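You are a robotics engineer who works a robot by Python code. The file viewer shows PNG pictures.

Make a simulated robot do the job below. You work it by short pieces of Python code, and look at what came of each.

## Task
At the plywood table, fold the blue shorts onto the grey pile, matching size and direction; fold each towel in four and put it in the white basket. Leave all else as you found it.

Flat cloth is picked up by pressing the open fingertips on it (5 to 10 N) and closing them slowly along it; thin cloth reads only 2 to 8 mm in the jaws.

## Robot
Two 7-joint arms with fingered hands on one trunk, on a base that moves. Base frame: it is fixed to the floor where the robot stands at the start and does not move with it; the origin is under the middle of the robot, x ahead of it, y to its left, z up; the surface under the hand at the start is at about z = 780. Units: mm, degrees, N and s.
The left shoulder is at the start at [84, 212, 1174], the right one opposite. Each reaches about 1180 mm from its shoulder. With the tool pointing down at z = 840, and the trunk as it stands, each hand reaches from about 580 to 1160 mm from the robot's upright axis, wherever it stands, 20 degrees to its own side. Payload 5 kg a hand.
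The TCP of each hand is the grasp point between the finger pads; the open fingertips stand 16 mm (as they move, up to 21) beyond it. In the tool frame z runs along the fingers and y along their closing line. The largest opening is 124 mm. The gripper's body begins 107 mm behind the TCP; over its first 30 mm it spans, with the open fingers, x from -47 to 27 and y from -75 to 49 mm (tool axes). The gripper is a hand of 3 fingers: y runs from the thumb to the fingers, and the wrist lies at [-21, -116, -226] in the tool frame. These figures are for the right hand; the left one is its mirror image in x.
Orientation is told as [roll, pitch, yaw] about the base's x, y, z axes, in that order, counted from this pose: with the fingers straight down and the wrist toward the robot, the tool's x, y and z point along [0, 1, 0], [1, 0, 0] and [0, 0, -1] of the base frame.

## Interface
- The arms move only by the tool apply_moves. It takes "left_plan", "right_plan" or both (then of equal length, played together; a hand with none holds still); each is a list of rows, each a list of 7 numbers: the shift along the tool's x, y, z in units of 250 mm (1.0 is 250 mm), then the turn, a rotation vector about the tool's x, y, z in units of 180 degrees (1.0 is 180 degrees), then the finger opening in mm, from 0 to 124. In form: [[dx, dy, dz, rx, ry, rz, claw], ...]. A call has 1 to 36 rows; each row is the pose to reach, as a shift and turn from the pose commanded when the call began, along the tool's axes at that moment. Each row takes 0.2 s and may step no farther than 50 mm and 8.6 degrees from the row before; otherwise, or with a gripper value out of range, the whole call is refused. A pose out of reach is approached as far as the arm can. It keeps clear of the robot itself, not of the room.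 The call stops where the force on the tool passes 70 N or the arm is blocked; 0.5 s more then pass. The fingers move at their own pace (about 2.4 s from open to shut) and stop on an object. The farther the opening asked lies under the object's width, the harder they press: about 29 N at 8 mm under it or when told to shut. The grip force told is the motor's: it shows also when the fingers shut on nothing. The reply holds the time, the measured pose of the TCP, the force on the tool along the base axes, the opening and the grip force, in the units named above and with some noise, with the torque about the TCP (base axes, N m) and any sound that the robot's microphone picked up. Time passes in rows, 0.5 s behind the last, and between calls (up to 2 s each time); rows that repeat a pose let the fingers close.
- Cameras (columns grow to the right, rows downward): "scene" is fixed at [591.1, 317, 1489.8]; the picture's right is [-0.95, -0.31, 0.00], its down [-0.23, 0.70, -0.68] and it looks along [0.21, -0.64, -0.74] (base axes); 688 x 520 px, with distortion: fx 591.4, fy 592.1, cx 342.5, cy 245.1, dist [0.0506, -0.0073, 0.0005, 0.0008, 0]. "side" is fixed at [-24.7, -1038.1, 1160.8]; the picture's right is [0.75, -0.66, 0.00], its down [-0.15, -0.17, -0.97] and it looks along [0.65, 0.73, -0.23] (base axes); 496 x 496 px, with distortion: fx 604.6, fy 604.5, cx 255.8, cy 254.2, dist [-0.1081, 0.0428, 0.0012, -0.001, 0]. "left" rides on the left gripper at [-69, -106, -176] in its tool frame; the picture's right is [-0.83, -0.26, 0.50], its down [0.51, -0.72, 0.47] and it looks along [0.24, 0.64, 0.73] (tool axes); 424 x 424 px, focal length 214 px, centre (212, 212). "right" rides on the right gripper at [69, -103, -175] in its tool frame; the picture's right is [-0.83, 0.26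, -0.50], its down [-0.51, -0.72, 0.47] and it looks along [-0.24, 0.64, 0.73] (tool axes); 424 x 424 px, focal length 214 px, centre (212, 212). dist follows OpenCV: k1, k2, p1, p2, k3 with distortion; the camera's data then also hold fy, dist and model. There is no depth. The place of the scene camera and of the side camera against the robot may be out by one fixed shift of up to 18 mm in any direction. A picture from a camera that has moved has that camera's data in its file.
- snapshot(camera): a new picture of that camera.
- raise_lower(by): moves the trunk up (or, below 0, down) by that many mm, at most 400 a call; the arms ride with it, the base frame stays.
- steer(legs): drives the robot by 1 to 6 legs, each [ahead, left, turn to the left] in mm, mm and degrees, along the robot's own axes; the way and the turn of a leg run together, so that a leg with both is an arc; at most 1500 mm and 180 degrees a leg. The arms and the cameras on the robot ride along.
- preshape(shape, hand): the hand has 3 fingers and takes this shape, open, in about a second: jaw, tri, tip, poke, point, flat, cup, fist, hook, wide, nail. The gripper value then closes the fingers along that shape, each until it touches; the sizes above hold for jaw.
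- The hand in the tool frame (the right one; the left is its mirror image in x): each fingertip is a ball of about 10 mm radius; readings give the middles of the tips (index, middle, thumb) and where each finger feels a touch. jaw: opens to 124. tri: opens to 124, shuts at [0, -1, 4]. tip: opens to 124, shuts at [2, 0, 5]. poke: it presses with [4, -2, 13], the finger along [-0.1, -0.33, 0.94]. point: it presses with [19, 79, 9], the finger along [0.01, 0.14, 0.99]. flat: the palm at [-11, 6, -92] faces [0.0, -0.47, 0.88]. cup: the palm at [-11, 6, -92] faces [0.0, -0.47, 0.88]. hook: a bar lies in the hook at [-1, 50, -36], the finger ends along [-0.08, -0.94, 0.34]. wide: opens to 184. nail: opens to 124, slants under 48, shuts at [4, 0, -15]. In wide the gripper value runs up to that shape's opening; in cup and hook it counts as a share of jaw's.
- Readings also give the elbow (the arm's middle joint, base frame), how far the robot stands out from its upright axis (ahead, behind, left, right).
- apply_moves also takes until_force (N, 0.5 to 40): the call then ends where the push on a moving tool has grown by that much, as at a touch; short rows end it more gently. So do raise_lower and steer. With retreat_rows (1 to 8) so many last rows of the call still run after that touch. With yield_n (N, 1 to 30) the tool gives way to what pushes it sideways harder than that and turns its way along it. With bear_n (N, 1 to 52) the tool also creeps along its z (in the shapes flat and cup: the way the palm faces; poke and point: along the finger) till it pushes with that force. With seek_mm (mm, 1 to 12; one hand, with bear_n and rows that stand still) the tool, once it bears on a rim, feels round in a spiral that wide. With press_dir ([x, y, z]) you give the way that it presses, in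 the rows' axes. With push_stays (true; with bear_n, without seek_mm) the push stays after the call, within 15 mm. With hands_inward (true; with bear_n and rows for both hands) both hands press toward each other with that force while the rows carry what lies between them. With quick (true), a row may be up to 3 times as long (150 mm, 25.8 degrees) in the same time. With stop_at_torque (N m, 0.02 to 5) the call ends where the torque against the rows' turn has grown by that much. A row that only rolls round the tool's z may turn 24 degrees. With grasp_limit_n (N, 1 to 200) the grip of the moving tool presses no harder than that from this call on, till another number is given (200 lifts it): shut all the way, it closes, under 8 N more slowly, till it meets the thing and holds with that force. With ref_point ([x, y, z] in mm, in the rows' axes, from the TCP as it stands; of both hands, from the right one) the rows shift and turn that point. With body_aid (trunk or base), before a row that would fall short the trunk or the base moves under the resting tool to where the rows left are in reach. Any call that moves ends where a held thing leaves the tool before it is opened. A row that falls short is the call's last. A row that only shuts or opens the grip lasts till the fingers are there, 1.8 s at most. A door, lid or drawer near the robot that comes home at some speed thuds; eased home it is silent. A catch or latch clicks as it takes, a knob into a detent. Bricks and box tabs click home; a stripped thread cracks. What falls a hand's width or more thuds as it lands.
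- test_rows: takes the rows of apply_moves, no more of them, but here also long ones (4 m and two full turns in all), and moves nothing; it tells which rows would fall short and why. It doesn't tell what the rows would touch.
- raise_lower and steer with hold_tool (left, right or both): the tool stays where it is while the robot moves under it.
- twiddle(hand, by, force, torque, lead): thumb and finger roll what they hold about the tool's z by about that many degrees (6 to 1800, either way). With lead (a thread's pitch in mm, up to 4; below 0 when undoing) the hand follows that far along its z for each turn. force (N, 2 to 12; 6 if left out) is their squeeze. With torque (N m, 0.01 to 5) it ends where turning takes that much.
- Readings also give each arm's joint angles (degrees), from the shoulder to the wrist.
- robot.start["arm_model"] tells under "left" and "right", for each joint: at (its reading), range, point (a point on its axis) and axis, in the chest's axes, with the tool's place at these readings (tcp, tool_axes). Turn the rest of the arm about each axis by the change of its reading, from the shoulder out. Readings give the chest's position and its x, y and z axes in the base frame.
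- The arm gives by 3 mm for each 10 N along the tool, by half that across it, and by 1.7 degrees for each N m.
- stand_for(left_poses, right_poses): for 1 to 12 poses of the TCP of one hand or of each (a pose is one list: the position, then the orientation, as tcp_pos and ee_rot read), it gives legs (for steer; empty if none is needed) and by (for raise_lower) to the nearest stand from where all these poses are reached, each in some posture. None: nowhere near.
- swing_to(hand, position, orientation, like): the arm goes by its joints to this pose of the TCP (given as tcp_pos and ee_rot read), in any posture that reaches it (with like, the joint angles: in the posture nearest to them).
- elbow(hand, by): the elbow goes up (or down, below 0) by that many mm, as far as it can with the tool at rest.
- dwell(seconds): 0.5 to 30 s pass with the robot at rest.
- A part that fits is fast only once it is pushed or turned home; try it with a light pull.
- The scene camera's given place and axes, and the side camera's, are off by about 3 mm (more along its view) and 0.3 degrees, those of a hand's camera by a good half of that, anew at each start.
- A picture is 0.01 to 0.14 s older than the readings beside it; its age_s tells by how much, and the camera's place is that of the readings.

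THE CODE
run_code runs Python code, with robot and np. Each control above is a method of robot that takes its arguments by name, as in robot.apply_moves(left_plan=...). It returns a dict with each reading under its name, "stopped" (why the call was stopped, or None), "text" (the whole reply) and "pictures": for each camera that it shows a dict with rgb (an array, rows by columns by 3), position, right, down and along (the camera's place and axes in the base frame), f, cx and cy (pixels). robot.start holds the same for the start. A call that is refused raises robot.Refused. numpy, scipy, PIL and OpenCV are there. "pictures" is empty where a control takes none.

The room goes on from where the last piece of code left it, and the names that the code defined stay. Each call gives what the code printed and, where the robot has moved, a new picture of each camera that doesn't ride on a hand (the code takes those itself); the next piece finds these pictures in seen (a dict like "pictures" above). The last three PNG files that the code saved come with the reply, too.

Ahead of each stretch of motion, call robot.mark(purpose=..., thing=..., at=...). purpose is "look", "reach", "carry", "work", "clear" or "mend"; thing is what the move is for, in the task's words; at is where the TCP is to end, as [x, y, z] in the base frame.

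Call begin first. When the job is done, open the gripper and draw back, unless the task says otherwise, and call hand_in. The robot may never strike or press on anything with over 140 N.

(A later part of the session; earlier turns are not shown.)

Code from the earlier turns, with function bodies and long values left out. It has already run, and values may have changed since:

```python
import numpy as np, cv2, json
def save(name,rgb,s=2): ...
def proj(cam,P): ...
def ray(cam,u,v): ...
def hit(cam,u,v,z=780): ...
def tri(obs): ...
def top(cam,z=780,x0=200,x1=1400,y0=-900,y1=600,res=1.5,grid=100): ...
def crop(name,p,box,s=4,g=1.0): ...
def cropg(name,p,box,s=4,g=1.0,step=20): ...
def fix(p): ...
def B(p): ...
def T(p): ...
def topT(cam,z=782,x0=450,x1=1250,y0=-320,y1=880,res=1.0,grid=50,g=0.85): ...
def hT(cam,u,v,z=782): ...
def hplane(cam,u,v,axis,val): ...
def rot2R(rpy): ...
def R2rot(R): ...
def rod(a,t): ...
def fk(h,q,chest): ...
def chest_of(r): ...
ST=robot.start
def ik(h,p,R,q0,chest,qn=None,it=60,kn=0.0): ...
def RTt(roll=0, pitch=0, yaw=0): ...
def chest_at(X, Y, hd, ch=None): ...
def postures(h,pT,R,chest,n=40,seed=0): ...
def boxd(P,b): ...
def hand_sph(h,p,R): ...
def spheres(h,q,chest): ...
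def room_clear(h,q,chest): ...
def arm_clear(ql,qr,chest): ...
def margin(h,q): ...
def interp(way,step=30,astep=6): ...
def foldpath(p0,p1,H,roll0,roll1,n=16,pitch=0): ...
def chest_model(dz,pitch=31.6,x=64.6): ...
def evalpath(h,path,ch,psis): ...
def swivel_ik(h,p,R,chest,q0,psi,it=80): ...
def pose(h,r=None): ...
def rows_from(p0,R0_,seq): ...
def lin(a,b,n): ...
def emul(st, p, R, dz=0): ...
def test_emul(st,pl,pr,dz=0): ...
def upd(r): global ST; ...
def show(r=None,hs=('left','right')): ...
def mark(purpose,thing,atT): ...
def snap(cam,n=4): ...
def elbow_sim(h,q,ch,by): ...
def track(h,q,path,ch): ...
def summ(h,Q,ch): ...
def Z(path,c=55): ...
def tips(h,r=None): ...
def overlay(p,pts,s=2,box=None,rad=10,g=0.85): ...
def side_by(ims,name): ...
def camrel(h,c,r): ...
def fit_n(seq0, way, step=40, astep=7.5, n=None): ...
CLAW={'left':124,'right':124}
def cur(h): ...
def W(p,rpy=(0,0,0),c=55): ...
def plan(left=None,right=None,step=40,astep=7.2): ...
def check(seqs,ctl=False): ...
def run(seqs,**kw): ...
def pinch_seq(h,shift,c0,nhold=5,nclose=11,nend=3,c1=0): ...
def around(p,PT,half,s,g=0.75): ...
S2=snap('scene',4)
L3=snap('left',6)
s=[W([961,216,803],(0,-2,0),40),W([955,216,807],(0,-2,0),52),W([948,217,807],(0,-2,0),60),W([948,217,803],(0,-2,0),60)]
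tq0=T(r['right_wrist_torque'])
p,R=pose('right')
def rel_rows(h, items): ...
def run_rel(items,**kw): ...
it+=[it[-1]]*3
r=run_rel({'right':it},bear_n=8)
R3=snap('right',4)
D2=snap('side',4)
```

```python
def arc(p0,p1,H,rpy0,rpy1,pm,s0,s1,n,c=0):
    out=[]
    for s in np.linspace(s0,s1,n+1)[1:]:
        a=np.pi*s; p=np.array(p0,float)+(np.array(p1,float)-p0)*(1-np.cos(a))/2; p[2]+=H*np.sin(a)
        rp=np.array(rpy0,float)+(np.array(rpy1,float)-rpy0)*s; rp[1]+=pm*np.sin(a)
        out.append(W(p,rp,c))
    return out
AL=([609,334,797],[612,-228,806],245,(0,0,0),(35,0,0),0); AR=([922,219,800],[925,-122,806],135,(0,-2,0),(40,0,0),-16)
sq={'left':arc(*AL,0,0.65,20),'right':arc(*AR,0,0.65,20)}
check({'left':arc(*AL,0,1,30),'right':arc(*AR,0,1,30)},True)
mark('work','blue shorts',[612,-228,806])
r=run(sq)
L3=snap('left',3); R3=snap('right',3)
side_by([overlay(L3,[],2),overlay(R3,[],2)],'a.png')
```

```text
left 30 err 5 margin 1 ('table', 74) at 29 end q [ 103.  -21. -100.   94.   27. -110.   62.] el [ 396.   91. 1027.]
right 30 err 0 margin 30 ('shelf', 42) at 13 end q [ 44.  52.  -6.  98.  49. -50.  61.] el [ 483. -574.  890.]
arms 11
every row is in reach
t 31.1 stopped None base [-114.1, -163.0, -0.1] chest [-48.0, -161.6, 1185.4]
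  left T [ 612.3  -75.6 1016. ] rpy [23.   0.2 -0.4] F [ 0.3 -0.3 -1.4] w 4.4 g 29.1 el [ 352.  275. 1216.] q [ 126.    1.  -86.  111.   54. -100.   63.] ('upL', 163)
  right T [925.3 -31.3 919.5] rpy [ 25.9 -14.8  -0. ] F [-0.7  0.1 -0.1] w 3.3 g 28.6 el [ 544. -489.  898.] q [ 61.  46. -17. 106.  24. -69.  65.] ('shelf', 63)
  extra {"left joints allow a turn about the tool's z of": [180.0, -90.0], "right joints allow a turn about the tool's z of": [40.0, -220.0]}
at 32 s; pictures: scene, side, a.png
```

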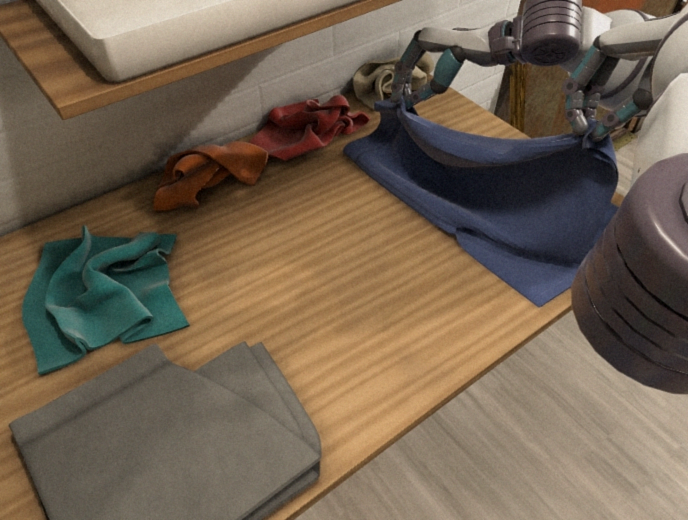

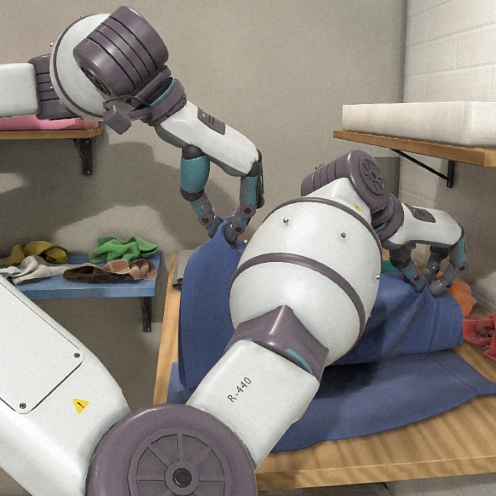

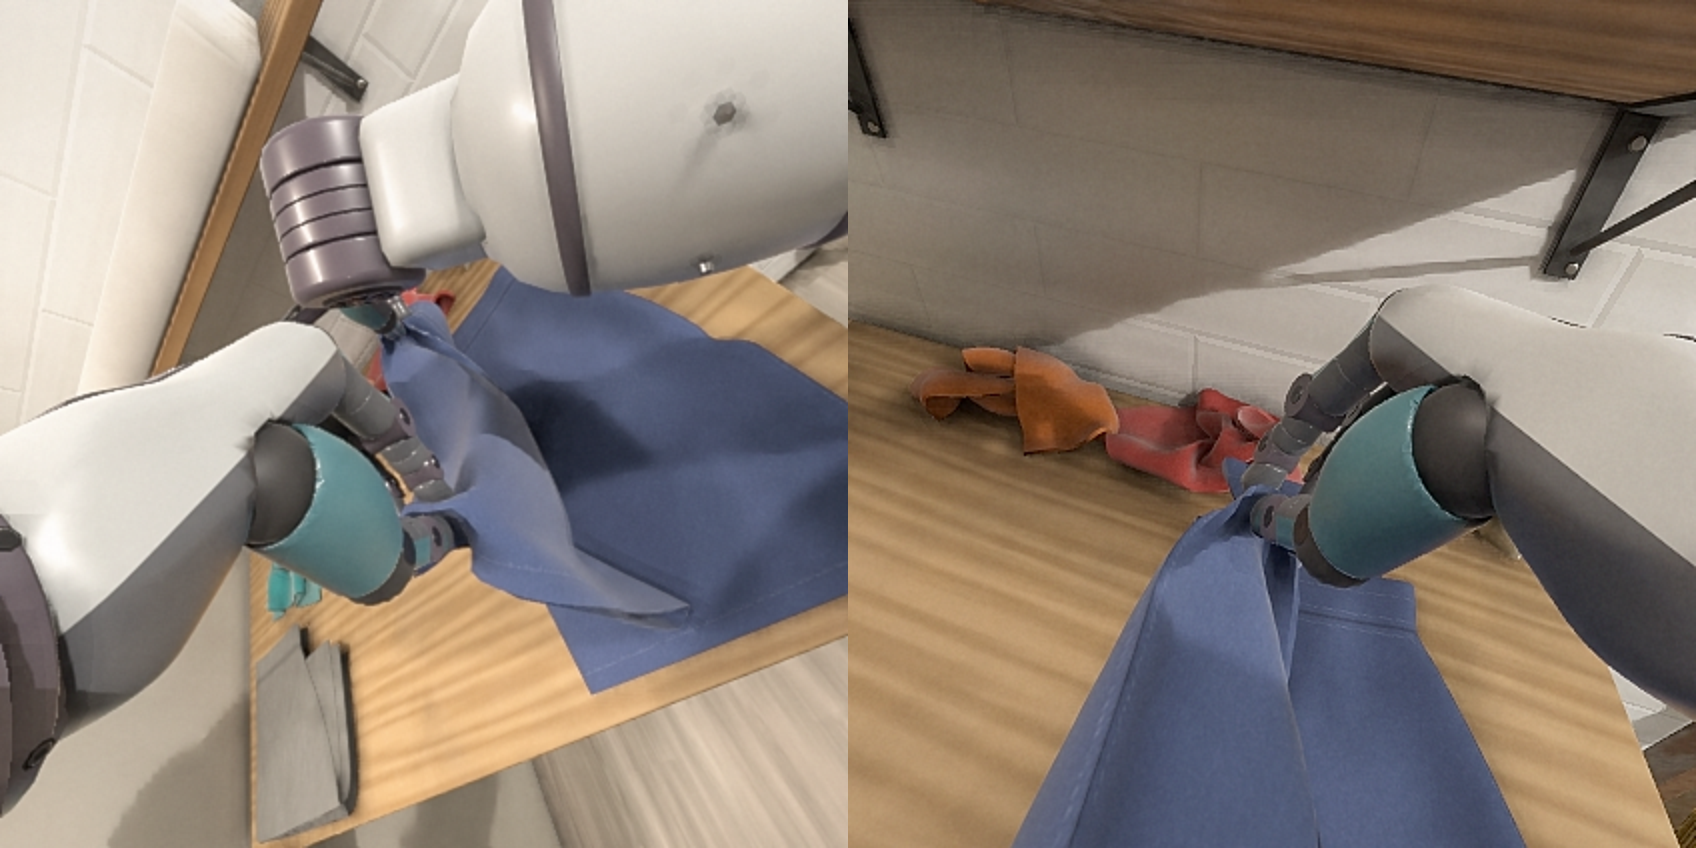

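```python
S2=snap('scene',8); D2=snap('side',6)
cropg('a.png',S2,(320,50,660,320),4,0.65,20)
side_by([cropg(None,D2,(150,200,300,470),4,0.7,20),cropg(None,L3,(170,120,424,360),4,0.7,20)],'b.png')
topT(L3,z=783,x0=480,x1=1080,y0=-320,y1=150,res=0.7).save('c.png')
```

```text
at 32 s; pictures: a.png, b.png, c.png
```

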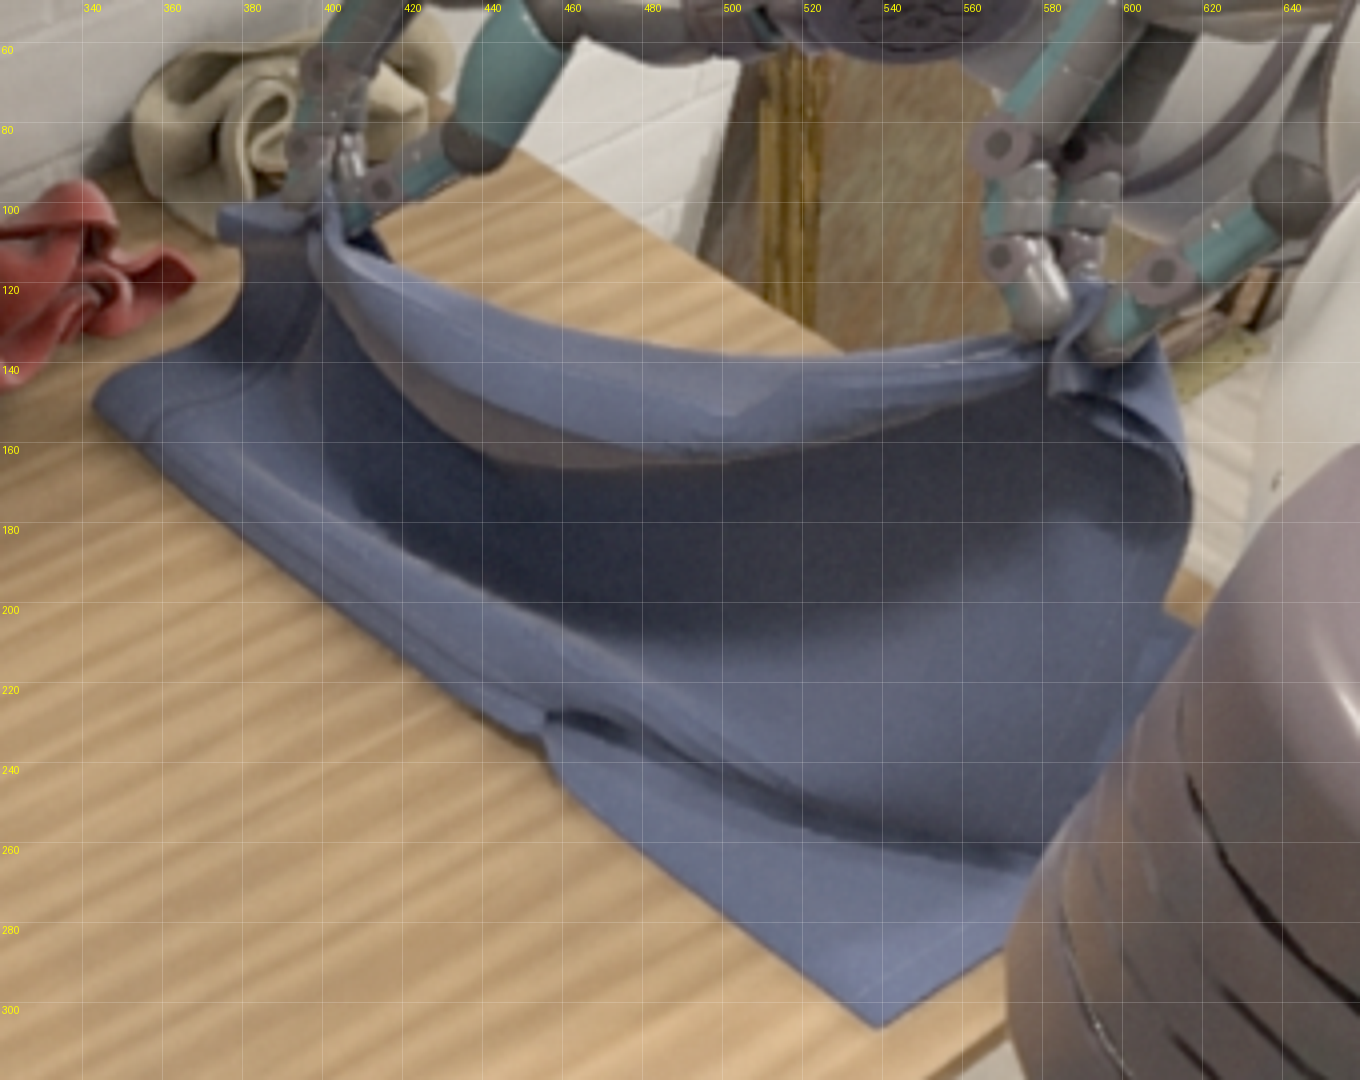

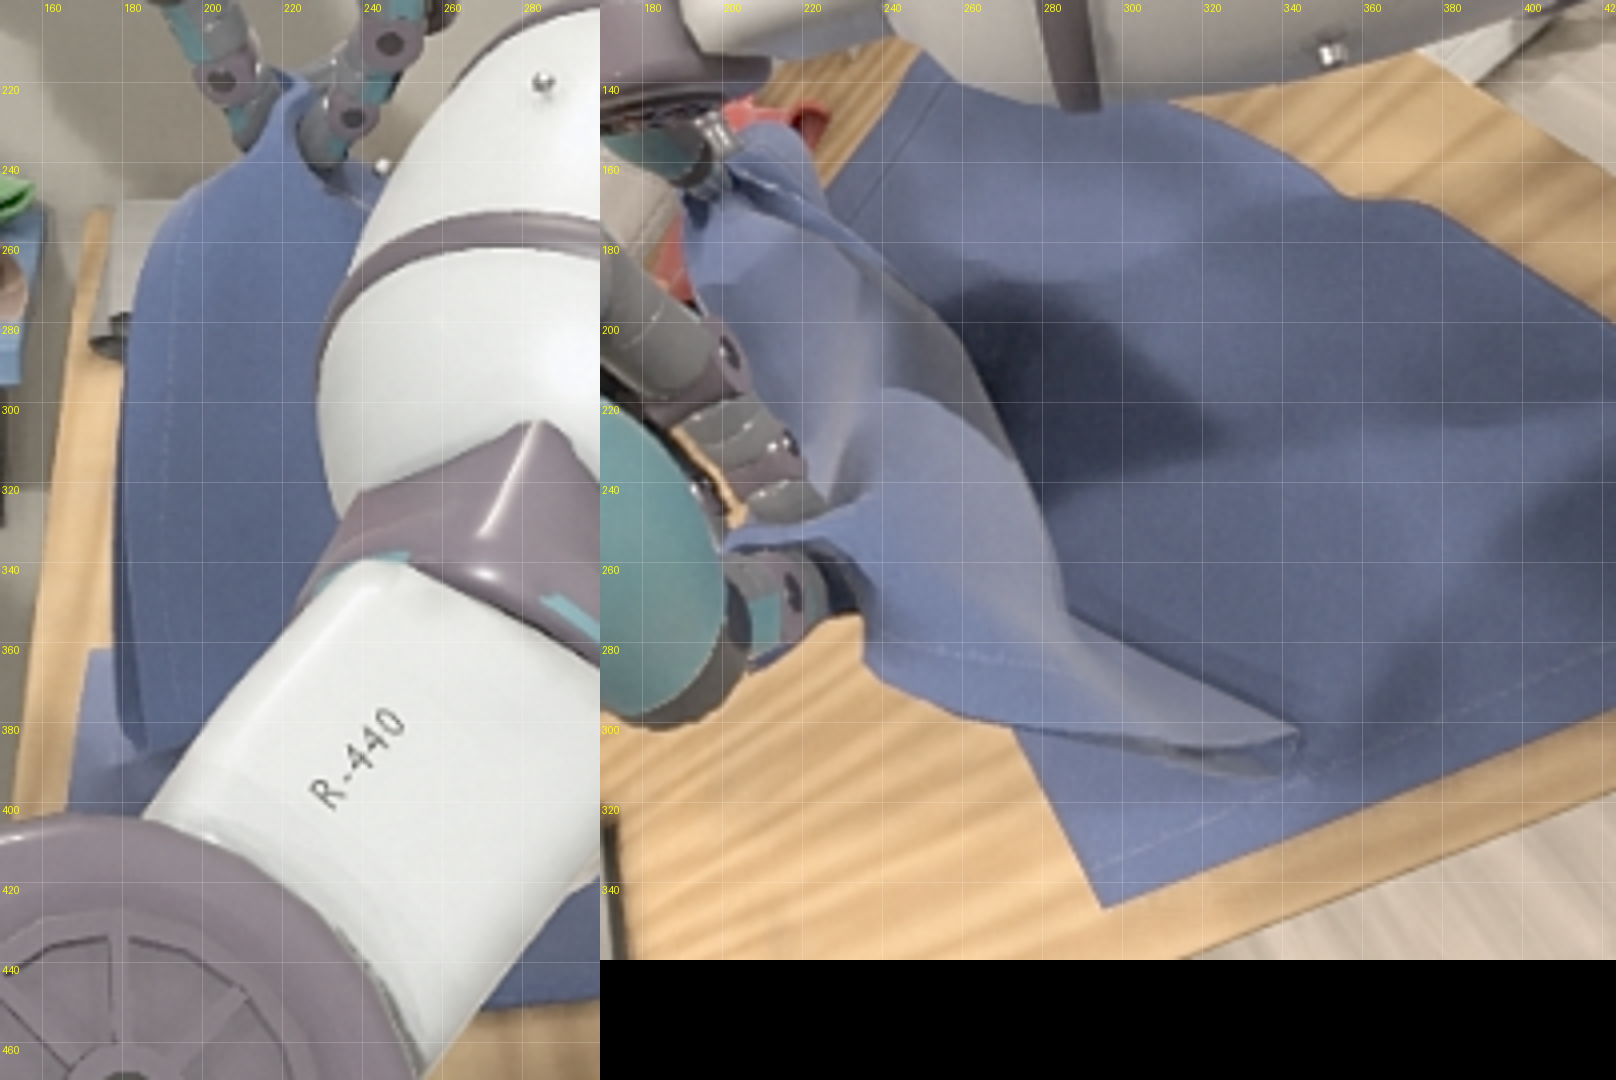

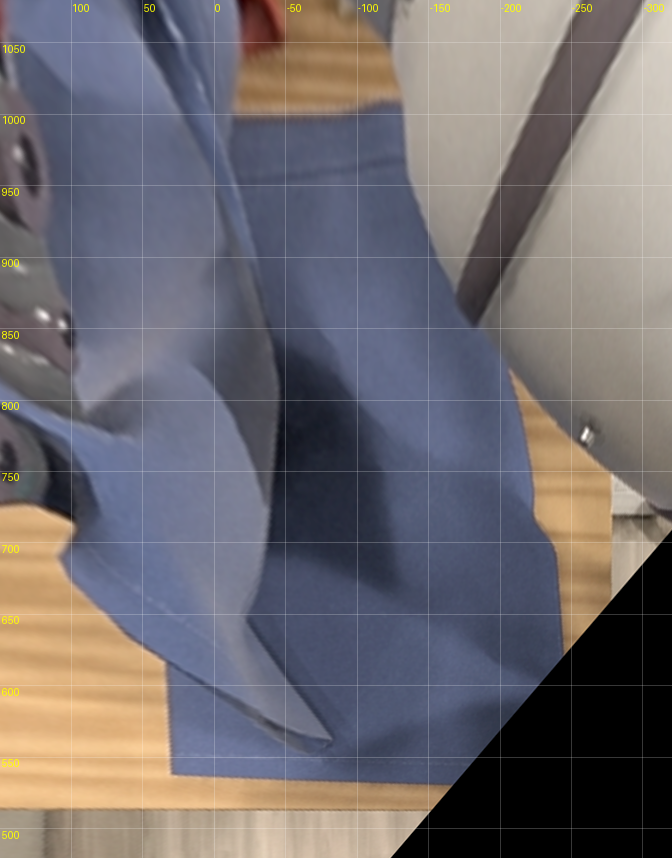

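```python
print('corner',T(tri([(D2,183,387),(L3,343,306)])[0]),'R waist corner',hT(R3,283.5,292,788),hT(R3,283.5,292,795),hT(R3,284,317,783))
ch=chest_of(ST)
for rpy in [(35,0,0),(50,0,0),(50,-15,0),(50,0,-20),(60,0,-25),(60,-15,-15),(70,0,-30),(60,10,-30)]:
    s=fit_n(cur('left'),[W([612,-110,900],np.array(rpy)*0.8,0),W([612,-212,812],rpy,0)])
    Q,e=track('left',ST['left_joint angles'],s,ch)
    s2=fit_n(cur('right'),[W([920,-80,870],(55,-8,0),0),W([919,-112,815],(70,0,0),0)],n=len(s)); Q2,e2=track('right',ST['right_joint angles'],s2,ch)
    print(rpy,round(e),summ('left',Q,ch),min(arm_clear(a,b,ch) for a,b in zip(Q,Q2)))
print(e2,summ('right',Q2,ch))
sq=plan(left=[W([612,-20,1030],(27,0,0),0),W([612,35,1028],(30,0,0),0),W([612,30,1008],(32,0,0),0),W([612,-15,975],(35,0,-4),0)],
        right=[W([921,-10,925],(30,-15,0),0),W([920,0,925],(36,-15,0),0),W([920,-5,920],(40,-15,0),0),W([920,-25,908],(45,-13,0),0)],step=18)
check(sq); r=run(sq)
L3=snap('left',3); R3=snap('right',3); S2=snap('scene',4)
side_by([overlay(L3,[],2),cropg(None,S2,(320,50,660,340),3,0.65,0)],'a.png')
```

```text
corner [558.8 -79.7 789.6] R waist corner [1014.8 -142.6  788. ] [1009.  -140.1  795. ] [ 975.2 -143.7  783. ]
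(35, 0, 0) 0 ('margin', 1, ('table', 80), 'at', 8, 'end q', array([ 115.,  -22., -107.,   96.,   41., -103.,   72.]), 'el', array([ 416.,   98., 1117.])) 38
(50, 0, 0) 63 ('margin', 1, ('table', 52), 'at', 8, 'end q', array([ 107.,  -22., -107.,   89.,   29., -114.,   59.]), 'el', array([ 407.,   89., 1059.])) 37
(50, -15, 0) 72 ('margin', 1, ('table', 53), 'at', 8, 'end q', array([ 109.,  -22., -113.,   93.,   22., -114.,   71.]), 'el', array([ 409.,   92., 1070.])) 39
(50, 0, -20) 10 ('margin', 1, ('table', 65), 'at', 8, 'end q', array([ 117.,  -22., -113.,  101.,   30., -101.,   57.]), 'el', array([ 417.,   98., 1125.])) 38
(60, 0, -25) 20 ('margin', 1, ('table', 51), 'at', 9, 'end q', array([ 113.,  -22., -115.,  101.,   19., -105.,   48.]), 'el', array([ 413.,   95., 1093.])) 36
(60, -15, -15) 27 ('margin', 1, ('table', 49), 'at', 9, 'end q', array([ 105.,  -22., -115.,   97.,    6., -114.,   56.]), 'el', array([ 401.,   87., 1037.])) 37
(70, 0, -30) 17 ('margin', 1, ('table', 37), 'at', 11, 'end q', array([ 109.,  -22., -117.,  101.,    8., -108.,   39.]), 'el', array([ 407.,   92., 1062.])) 35
(60, 10, -30) 18 ('margin', 1, ('table', 46), 'at', 10, 'end q', array([ 115.,  -22., -114.,  101.,   27., -100.,   40.]), 'el', array([ 416.,   97., 1115.])) 35
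2.0093293590938126e-05 ('margin', 38, ('table', 25), 'at', 10, 'end q', array([ 35.,  51.,  -4.,  93.,  82., -22.,  46.]), 'el', array([ 446., -593.,  872.]))
left 14 err 0 margin 15 ('upL', 105) at 7 end q [127.   4. -95. 114.  46. -99.  57.] el [ 338.  296. 1217.]
right 14 err 0 margin 37 ('shelf', 62) at 2 end q [ 51.  46.  -9. 105.  33. -50.  67.] el [ 505. -516.  869.]
arms 31
t 35.4 stopped None base [-114.1, -163.0, -0.1] chest [-48.2, -161.5, 1186.9]
  left T [611.4 -15.6 975.2] rpy [34.9  0.2 -3.6] F [ 0.3 -0.  -1.1] w 4.1 g 28.3 el [ 339.  295. 1216.] q [ 126.    4.  -94.  114.   46. -100.   57.] ('upL', 144)
  right T [919.2 -24.1 908.3] rpy [ 45.1 -12.9   0.1] F [-0.5  0.4 -0.8] w 3.3 g 28.9 el [ 504. -516.  871.] q [ 51.  46.  -9. 105.  34. -50.  67.] ('shelf', 97)
  extra {"left joints allow a turn about the tool's z of": [180.0, -80.0], "right joints allow a turn about the tool's z of": [130.0, -30.0]}
at 36 s; pictures: scene, side, a.png
```

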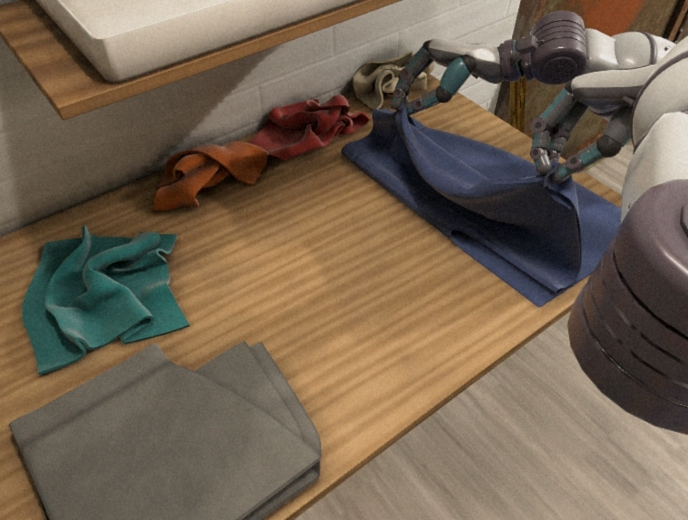

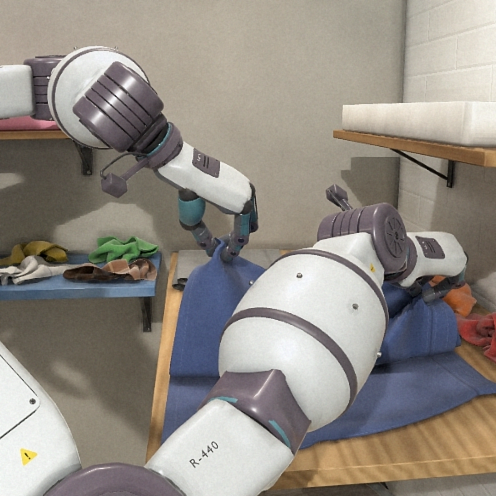

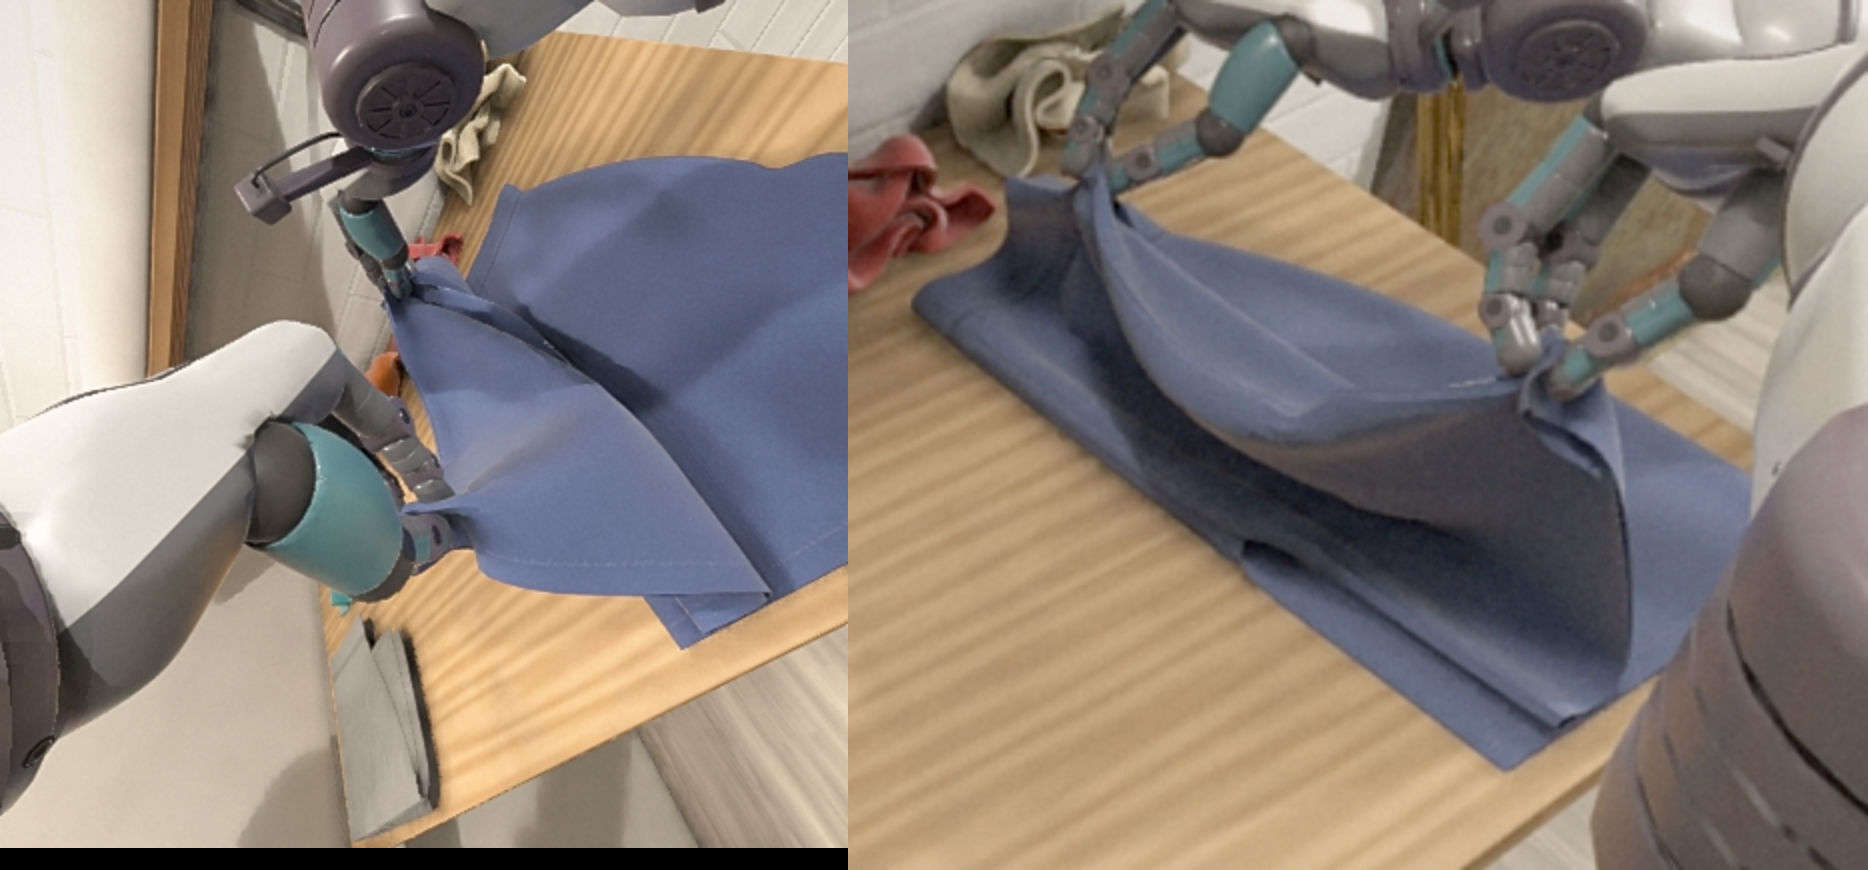

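```python
S2=snap('scene',10); L3=snap('left',6)
side_by([cropg(None,S2,(500,230,600,320),8,0.6,0),cropg(None,L3,(310,260,410,340),8,0.7,0)],'a.png')
side_by([topT(L3,z=785,x0=500,x1=800,y0=-150,y1=100,res=0.4),topT(S2,z=785,x0=500,x1=1080,y0=-150,y1=150,res=0.7)],'b.png')
```

```text
at 36 s; pictures: a.png, b.png
```

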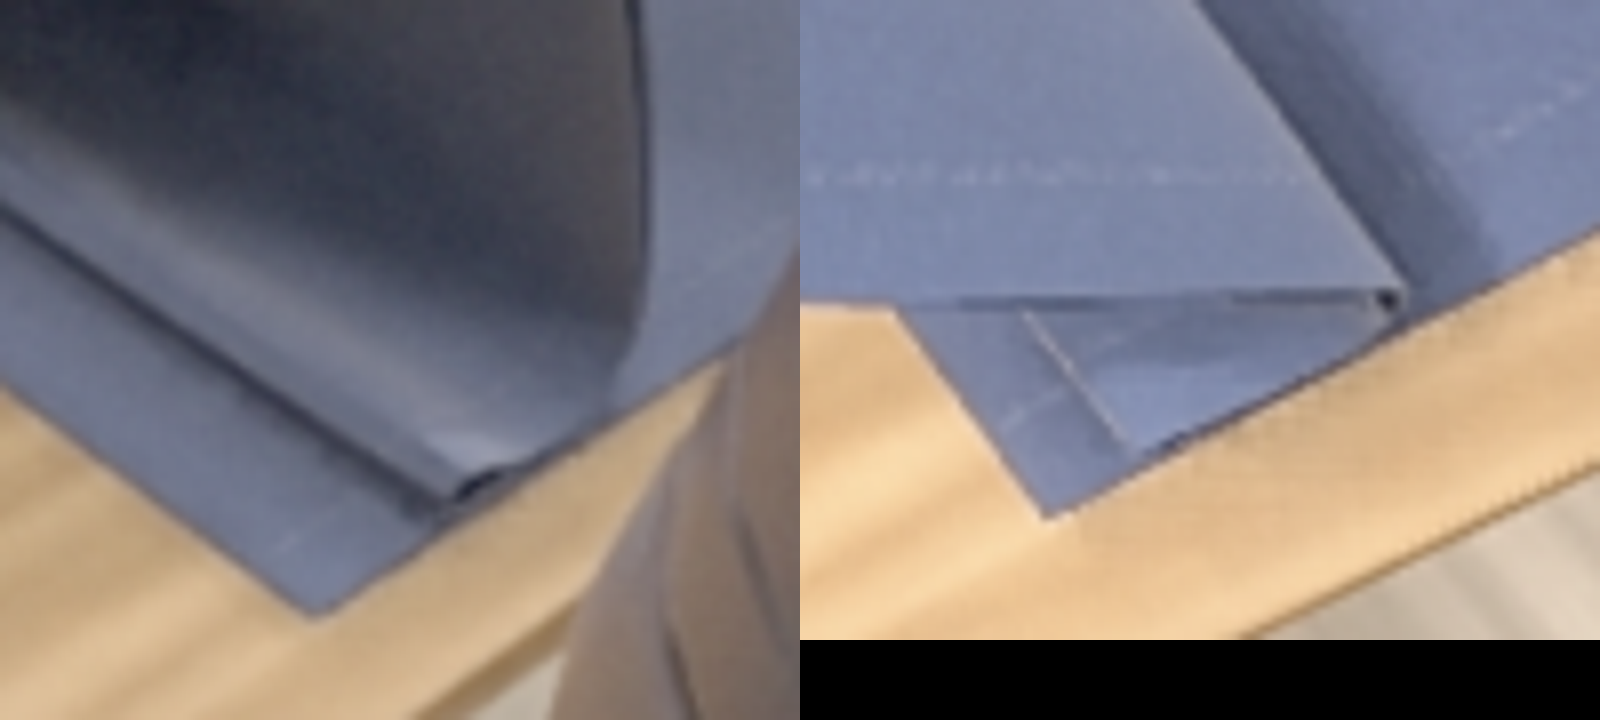

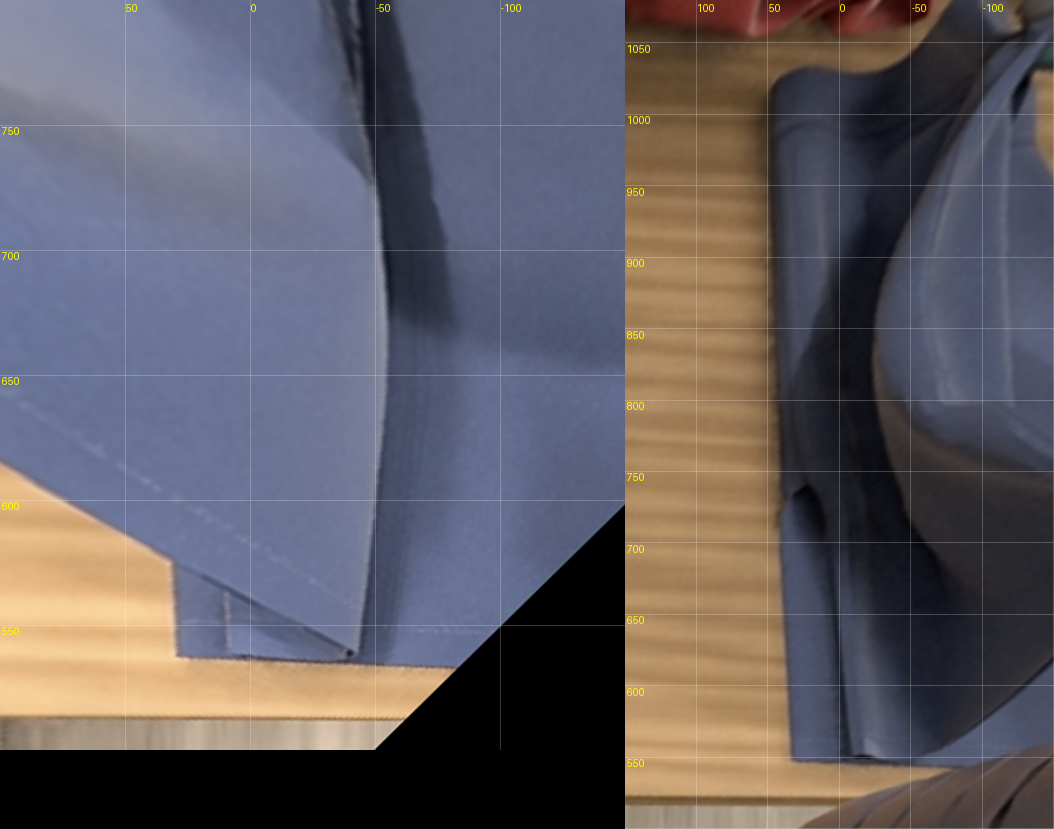

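```python
sq=plan(left=[W([612,-80,935],(39,0,-8),0),W([612,-155,875],(43,0,-13),0),W([612,-214,818],(46,0,-16),0)],
        right=[W([920,-60,885],(55,-9,0),0),W([919,-95,850],(64,-4,0),0),W([919,-120,820],(72,0,0),0)],step=20)
check(sq,True); r=run(sq)
L3=snap('left',3); R3=snap('right',3); S2=snap('scene',4)
side_by([overlay(L3,[],2),overlay(R3,[],2)],'a.png'); cropg('b.png',S2,(320,70,688,340),3,0.65,0)
```

```text
left 16 err 5 margin 1 ('table', 75) at 15 end q [ 117.  -22. -111.  100.   33. -101.   60.] el [ 417.   97. 1129.]
right 16 err 0 margin 39 ('table', 25) at 15 end q [ 34.  51.  -3.  93.  88. -20.  41.] el [ 443. -599.  877.]
arms 51
every row is in reach
t 39.9 stopped None base [-114.1, -163.0, -0.1] chest [-47.8, -161.8, 1184.7]
  left T [ 611.2 -214.   818.1] rpy [ 45.8  -0.2 -16.2] F [ 0.6 -0.1 -1.4] w 3.7 g 29.3 el [345. 100. 919.] q [  87.  -16.  -93.  100.    0. -110.   29.] ('table', 76)
  right T [ 919.6 -119.7  820.2] rpy [72.  -0.2  0.1] F [-0.3  0.4 -0.1] w 3.3 g 29.0 el [ 445. -601.  878.] q [ 34.  52.  -4.  93.  89. -20.  41.] ('table', 24)
  extra {"left joints allow a turn about the tool's z of": [100.0, -50.0], "right joints allow a turn about the tool's z of": [0.0, 0.0]}
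at 40 s; pictures: scene, side, a.png, b.png
```

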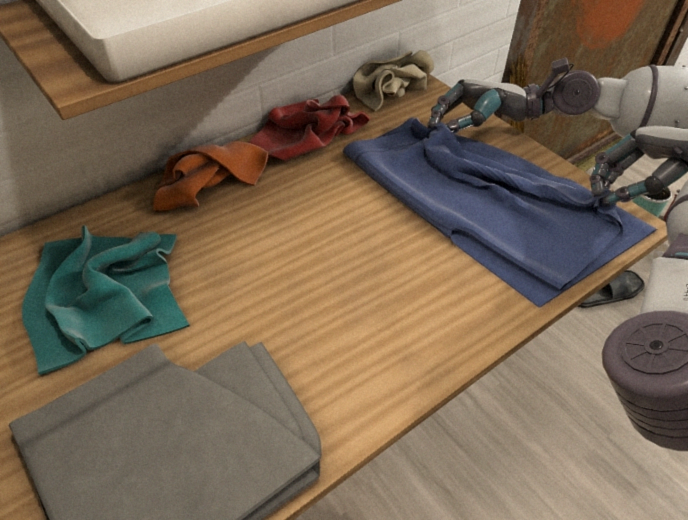

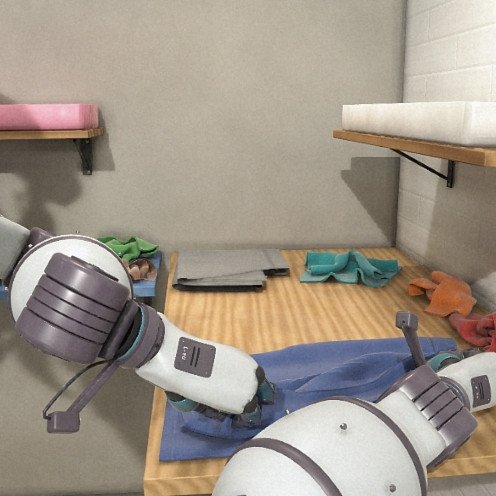

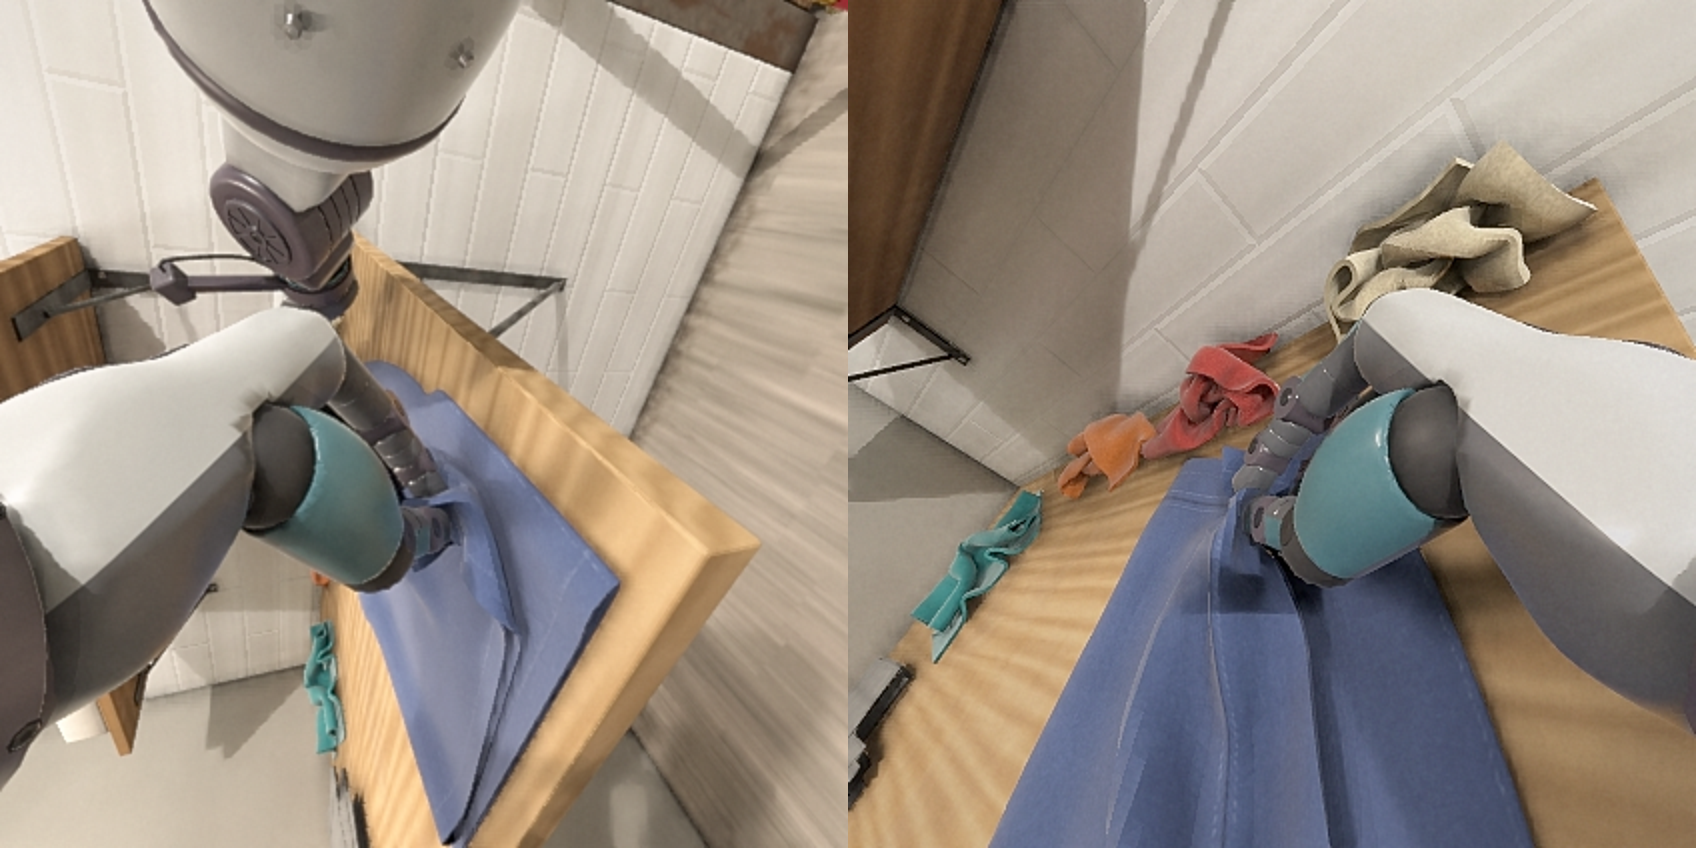

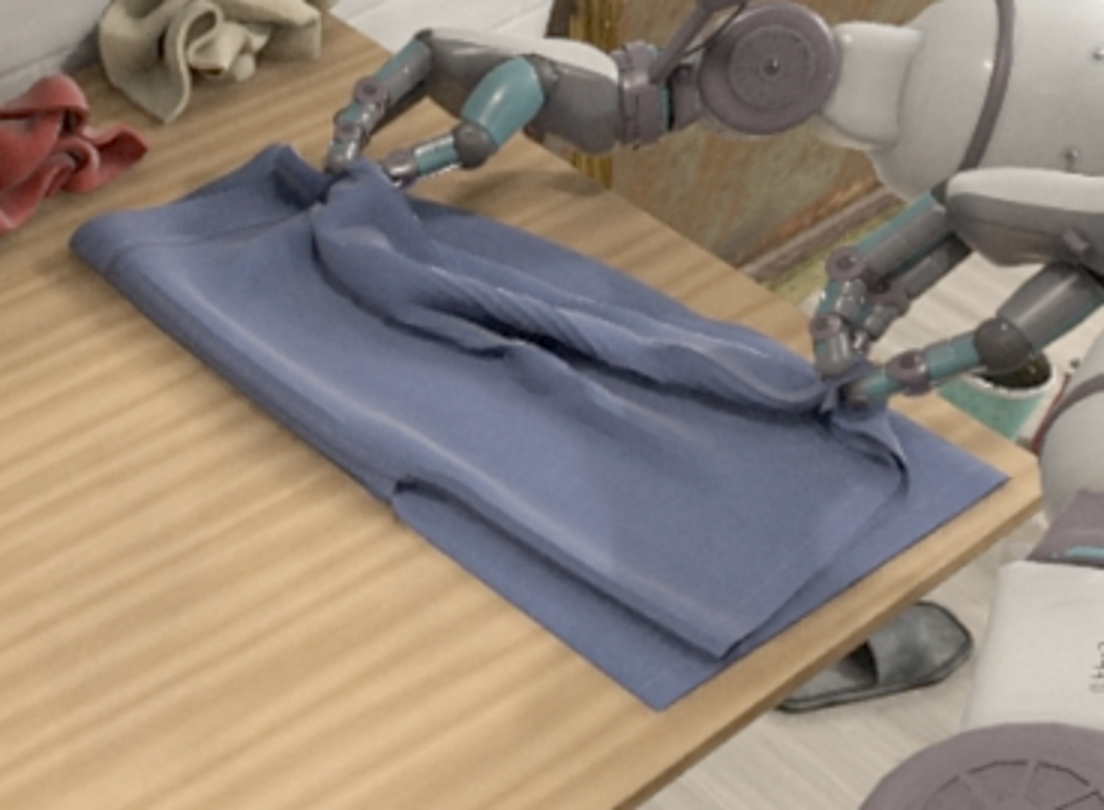

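```python
mark('clear','blue shorts',[600,-190,900])
l=lin(cur('left'),W([600,-218,814],(46,0,-16),25),3); l+=lin(l[-1],W([590,-222,816],(46,0,-16),52),3); l+=fit_n(l[-1],[W([592,-232,850],(38,0,-12),55),W([600,-215,905],(20,0,-5),55)],n=8)
rr=lin(cur('right'),W([932,-124,818],(72,0,0),25),3); rr+=lin(rr[-1],W([944,-128,820],(72,0,0),52),3); rr+=fit_n(rr[-1],[W([938,-150,850],(55,-5,0),55),W([900,-170,900],(25,-12,0),55)],n=8)
sq={'left':l,'right':rr}; check(sq); r=run(sq)
L3=snap('left',3); R3=snap('right',3); S2=snap('scene',6)
side_by([overlay(L3,[],2),overlay(R3,[],2)],'a.png'); cropg('b.png',S2,(320,70,688,340),3,0.65,0)
```

```text
left 14 err 7 margin 1 ('table', 72) at 2 end q [  85.  -16.  -75.  107.   12. -114.   39.] el [340. 102. 913.]
right 14 err 0 margin 31 ('table', 23) at 2 end q [ 42.  68.  -9. 113.  37. -57.  74.] el [ 499. -646. 1000.]
arms 27
t 43.8 stopped None base [-114.1, -163.0, -0.1] chest [-47.8, -161.9, 1185.0]
  left T [ 601.1 -215.1  904.9] rpy [20.   0.  -5.1] F [ 0.2 -0.6 -0.7] w 53.6 g 0.1 el [342. 106. 918.] q [  86.  -15.  -75.  107.   13. -114.   40.] ('table', 157)
  right T [ 899.9 -169.4  899.6] rpy [ 25.  -11.9  -0.3] F [-0.3  0.1 -0.2] w 54.0 g 0.1 el [ 496. -641.  987.] q [ 42.  66.  -7. 113.  36. -58.  72.] ('shelf', 107)
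  extra {"left joints allow a turn about the tool's z of": [130.0, -40.0], "right joints allow a turn about the tool's z of": [120.0, -40.0]}
at 44 s; pictures: scene, side, a.png, b.png
```

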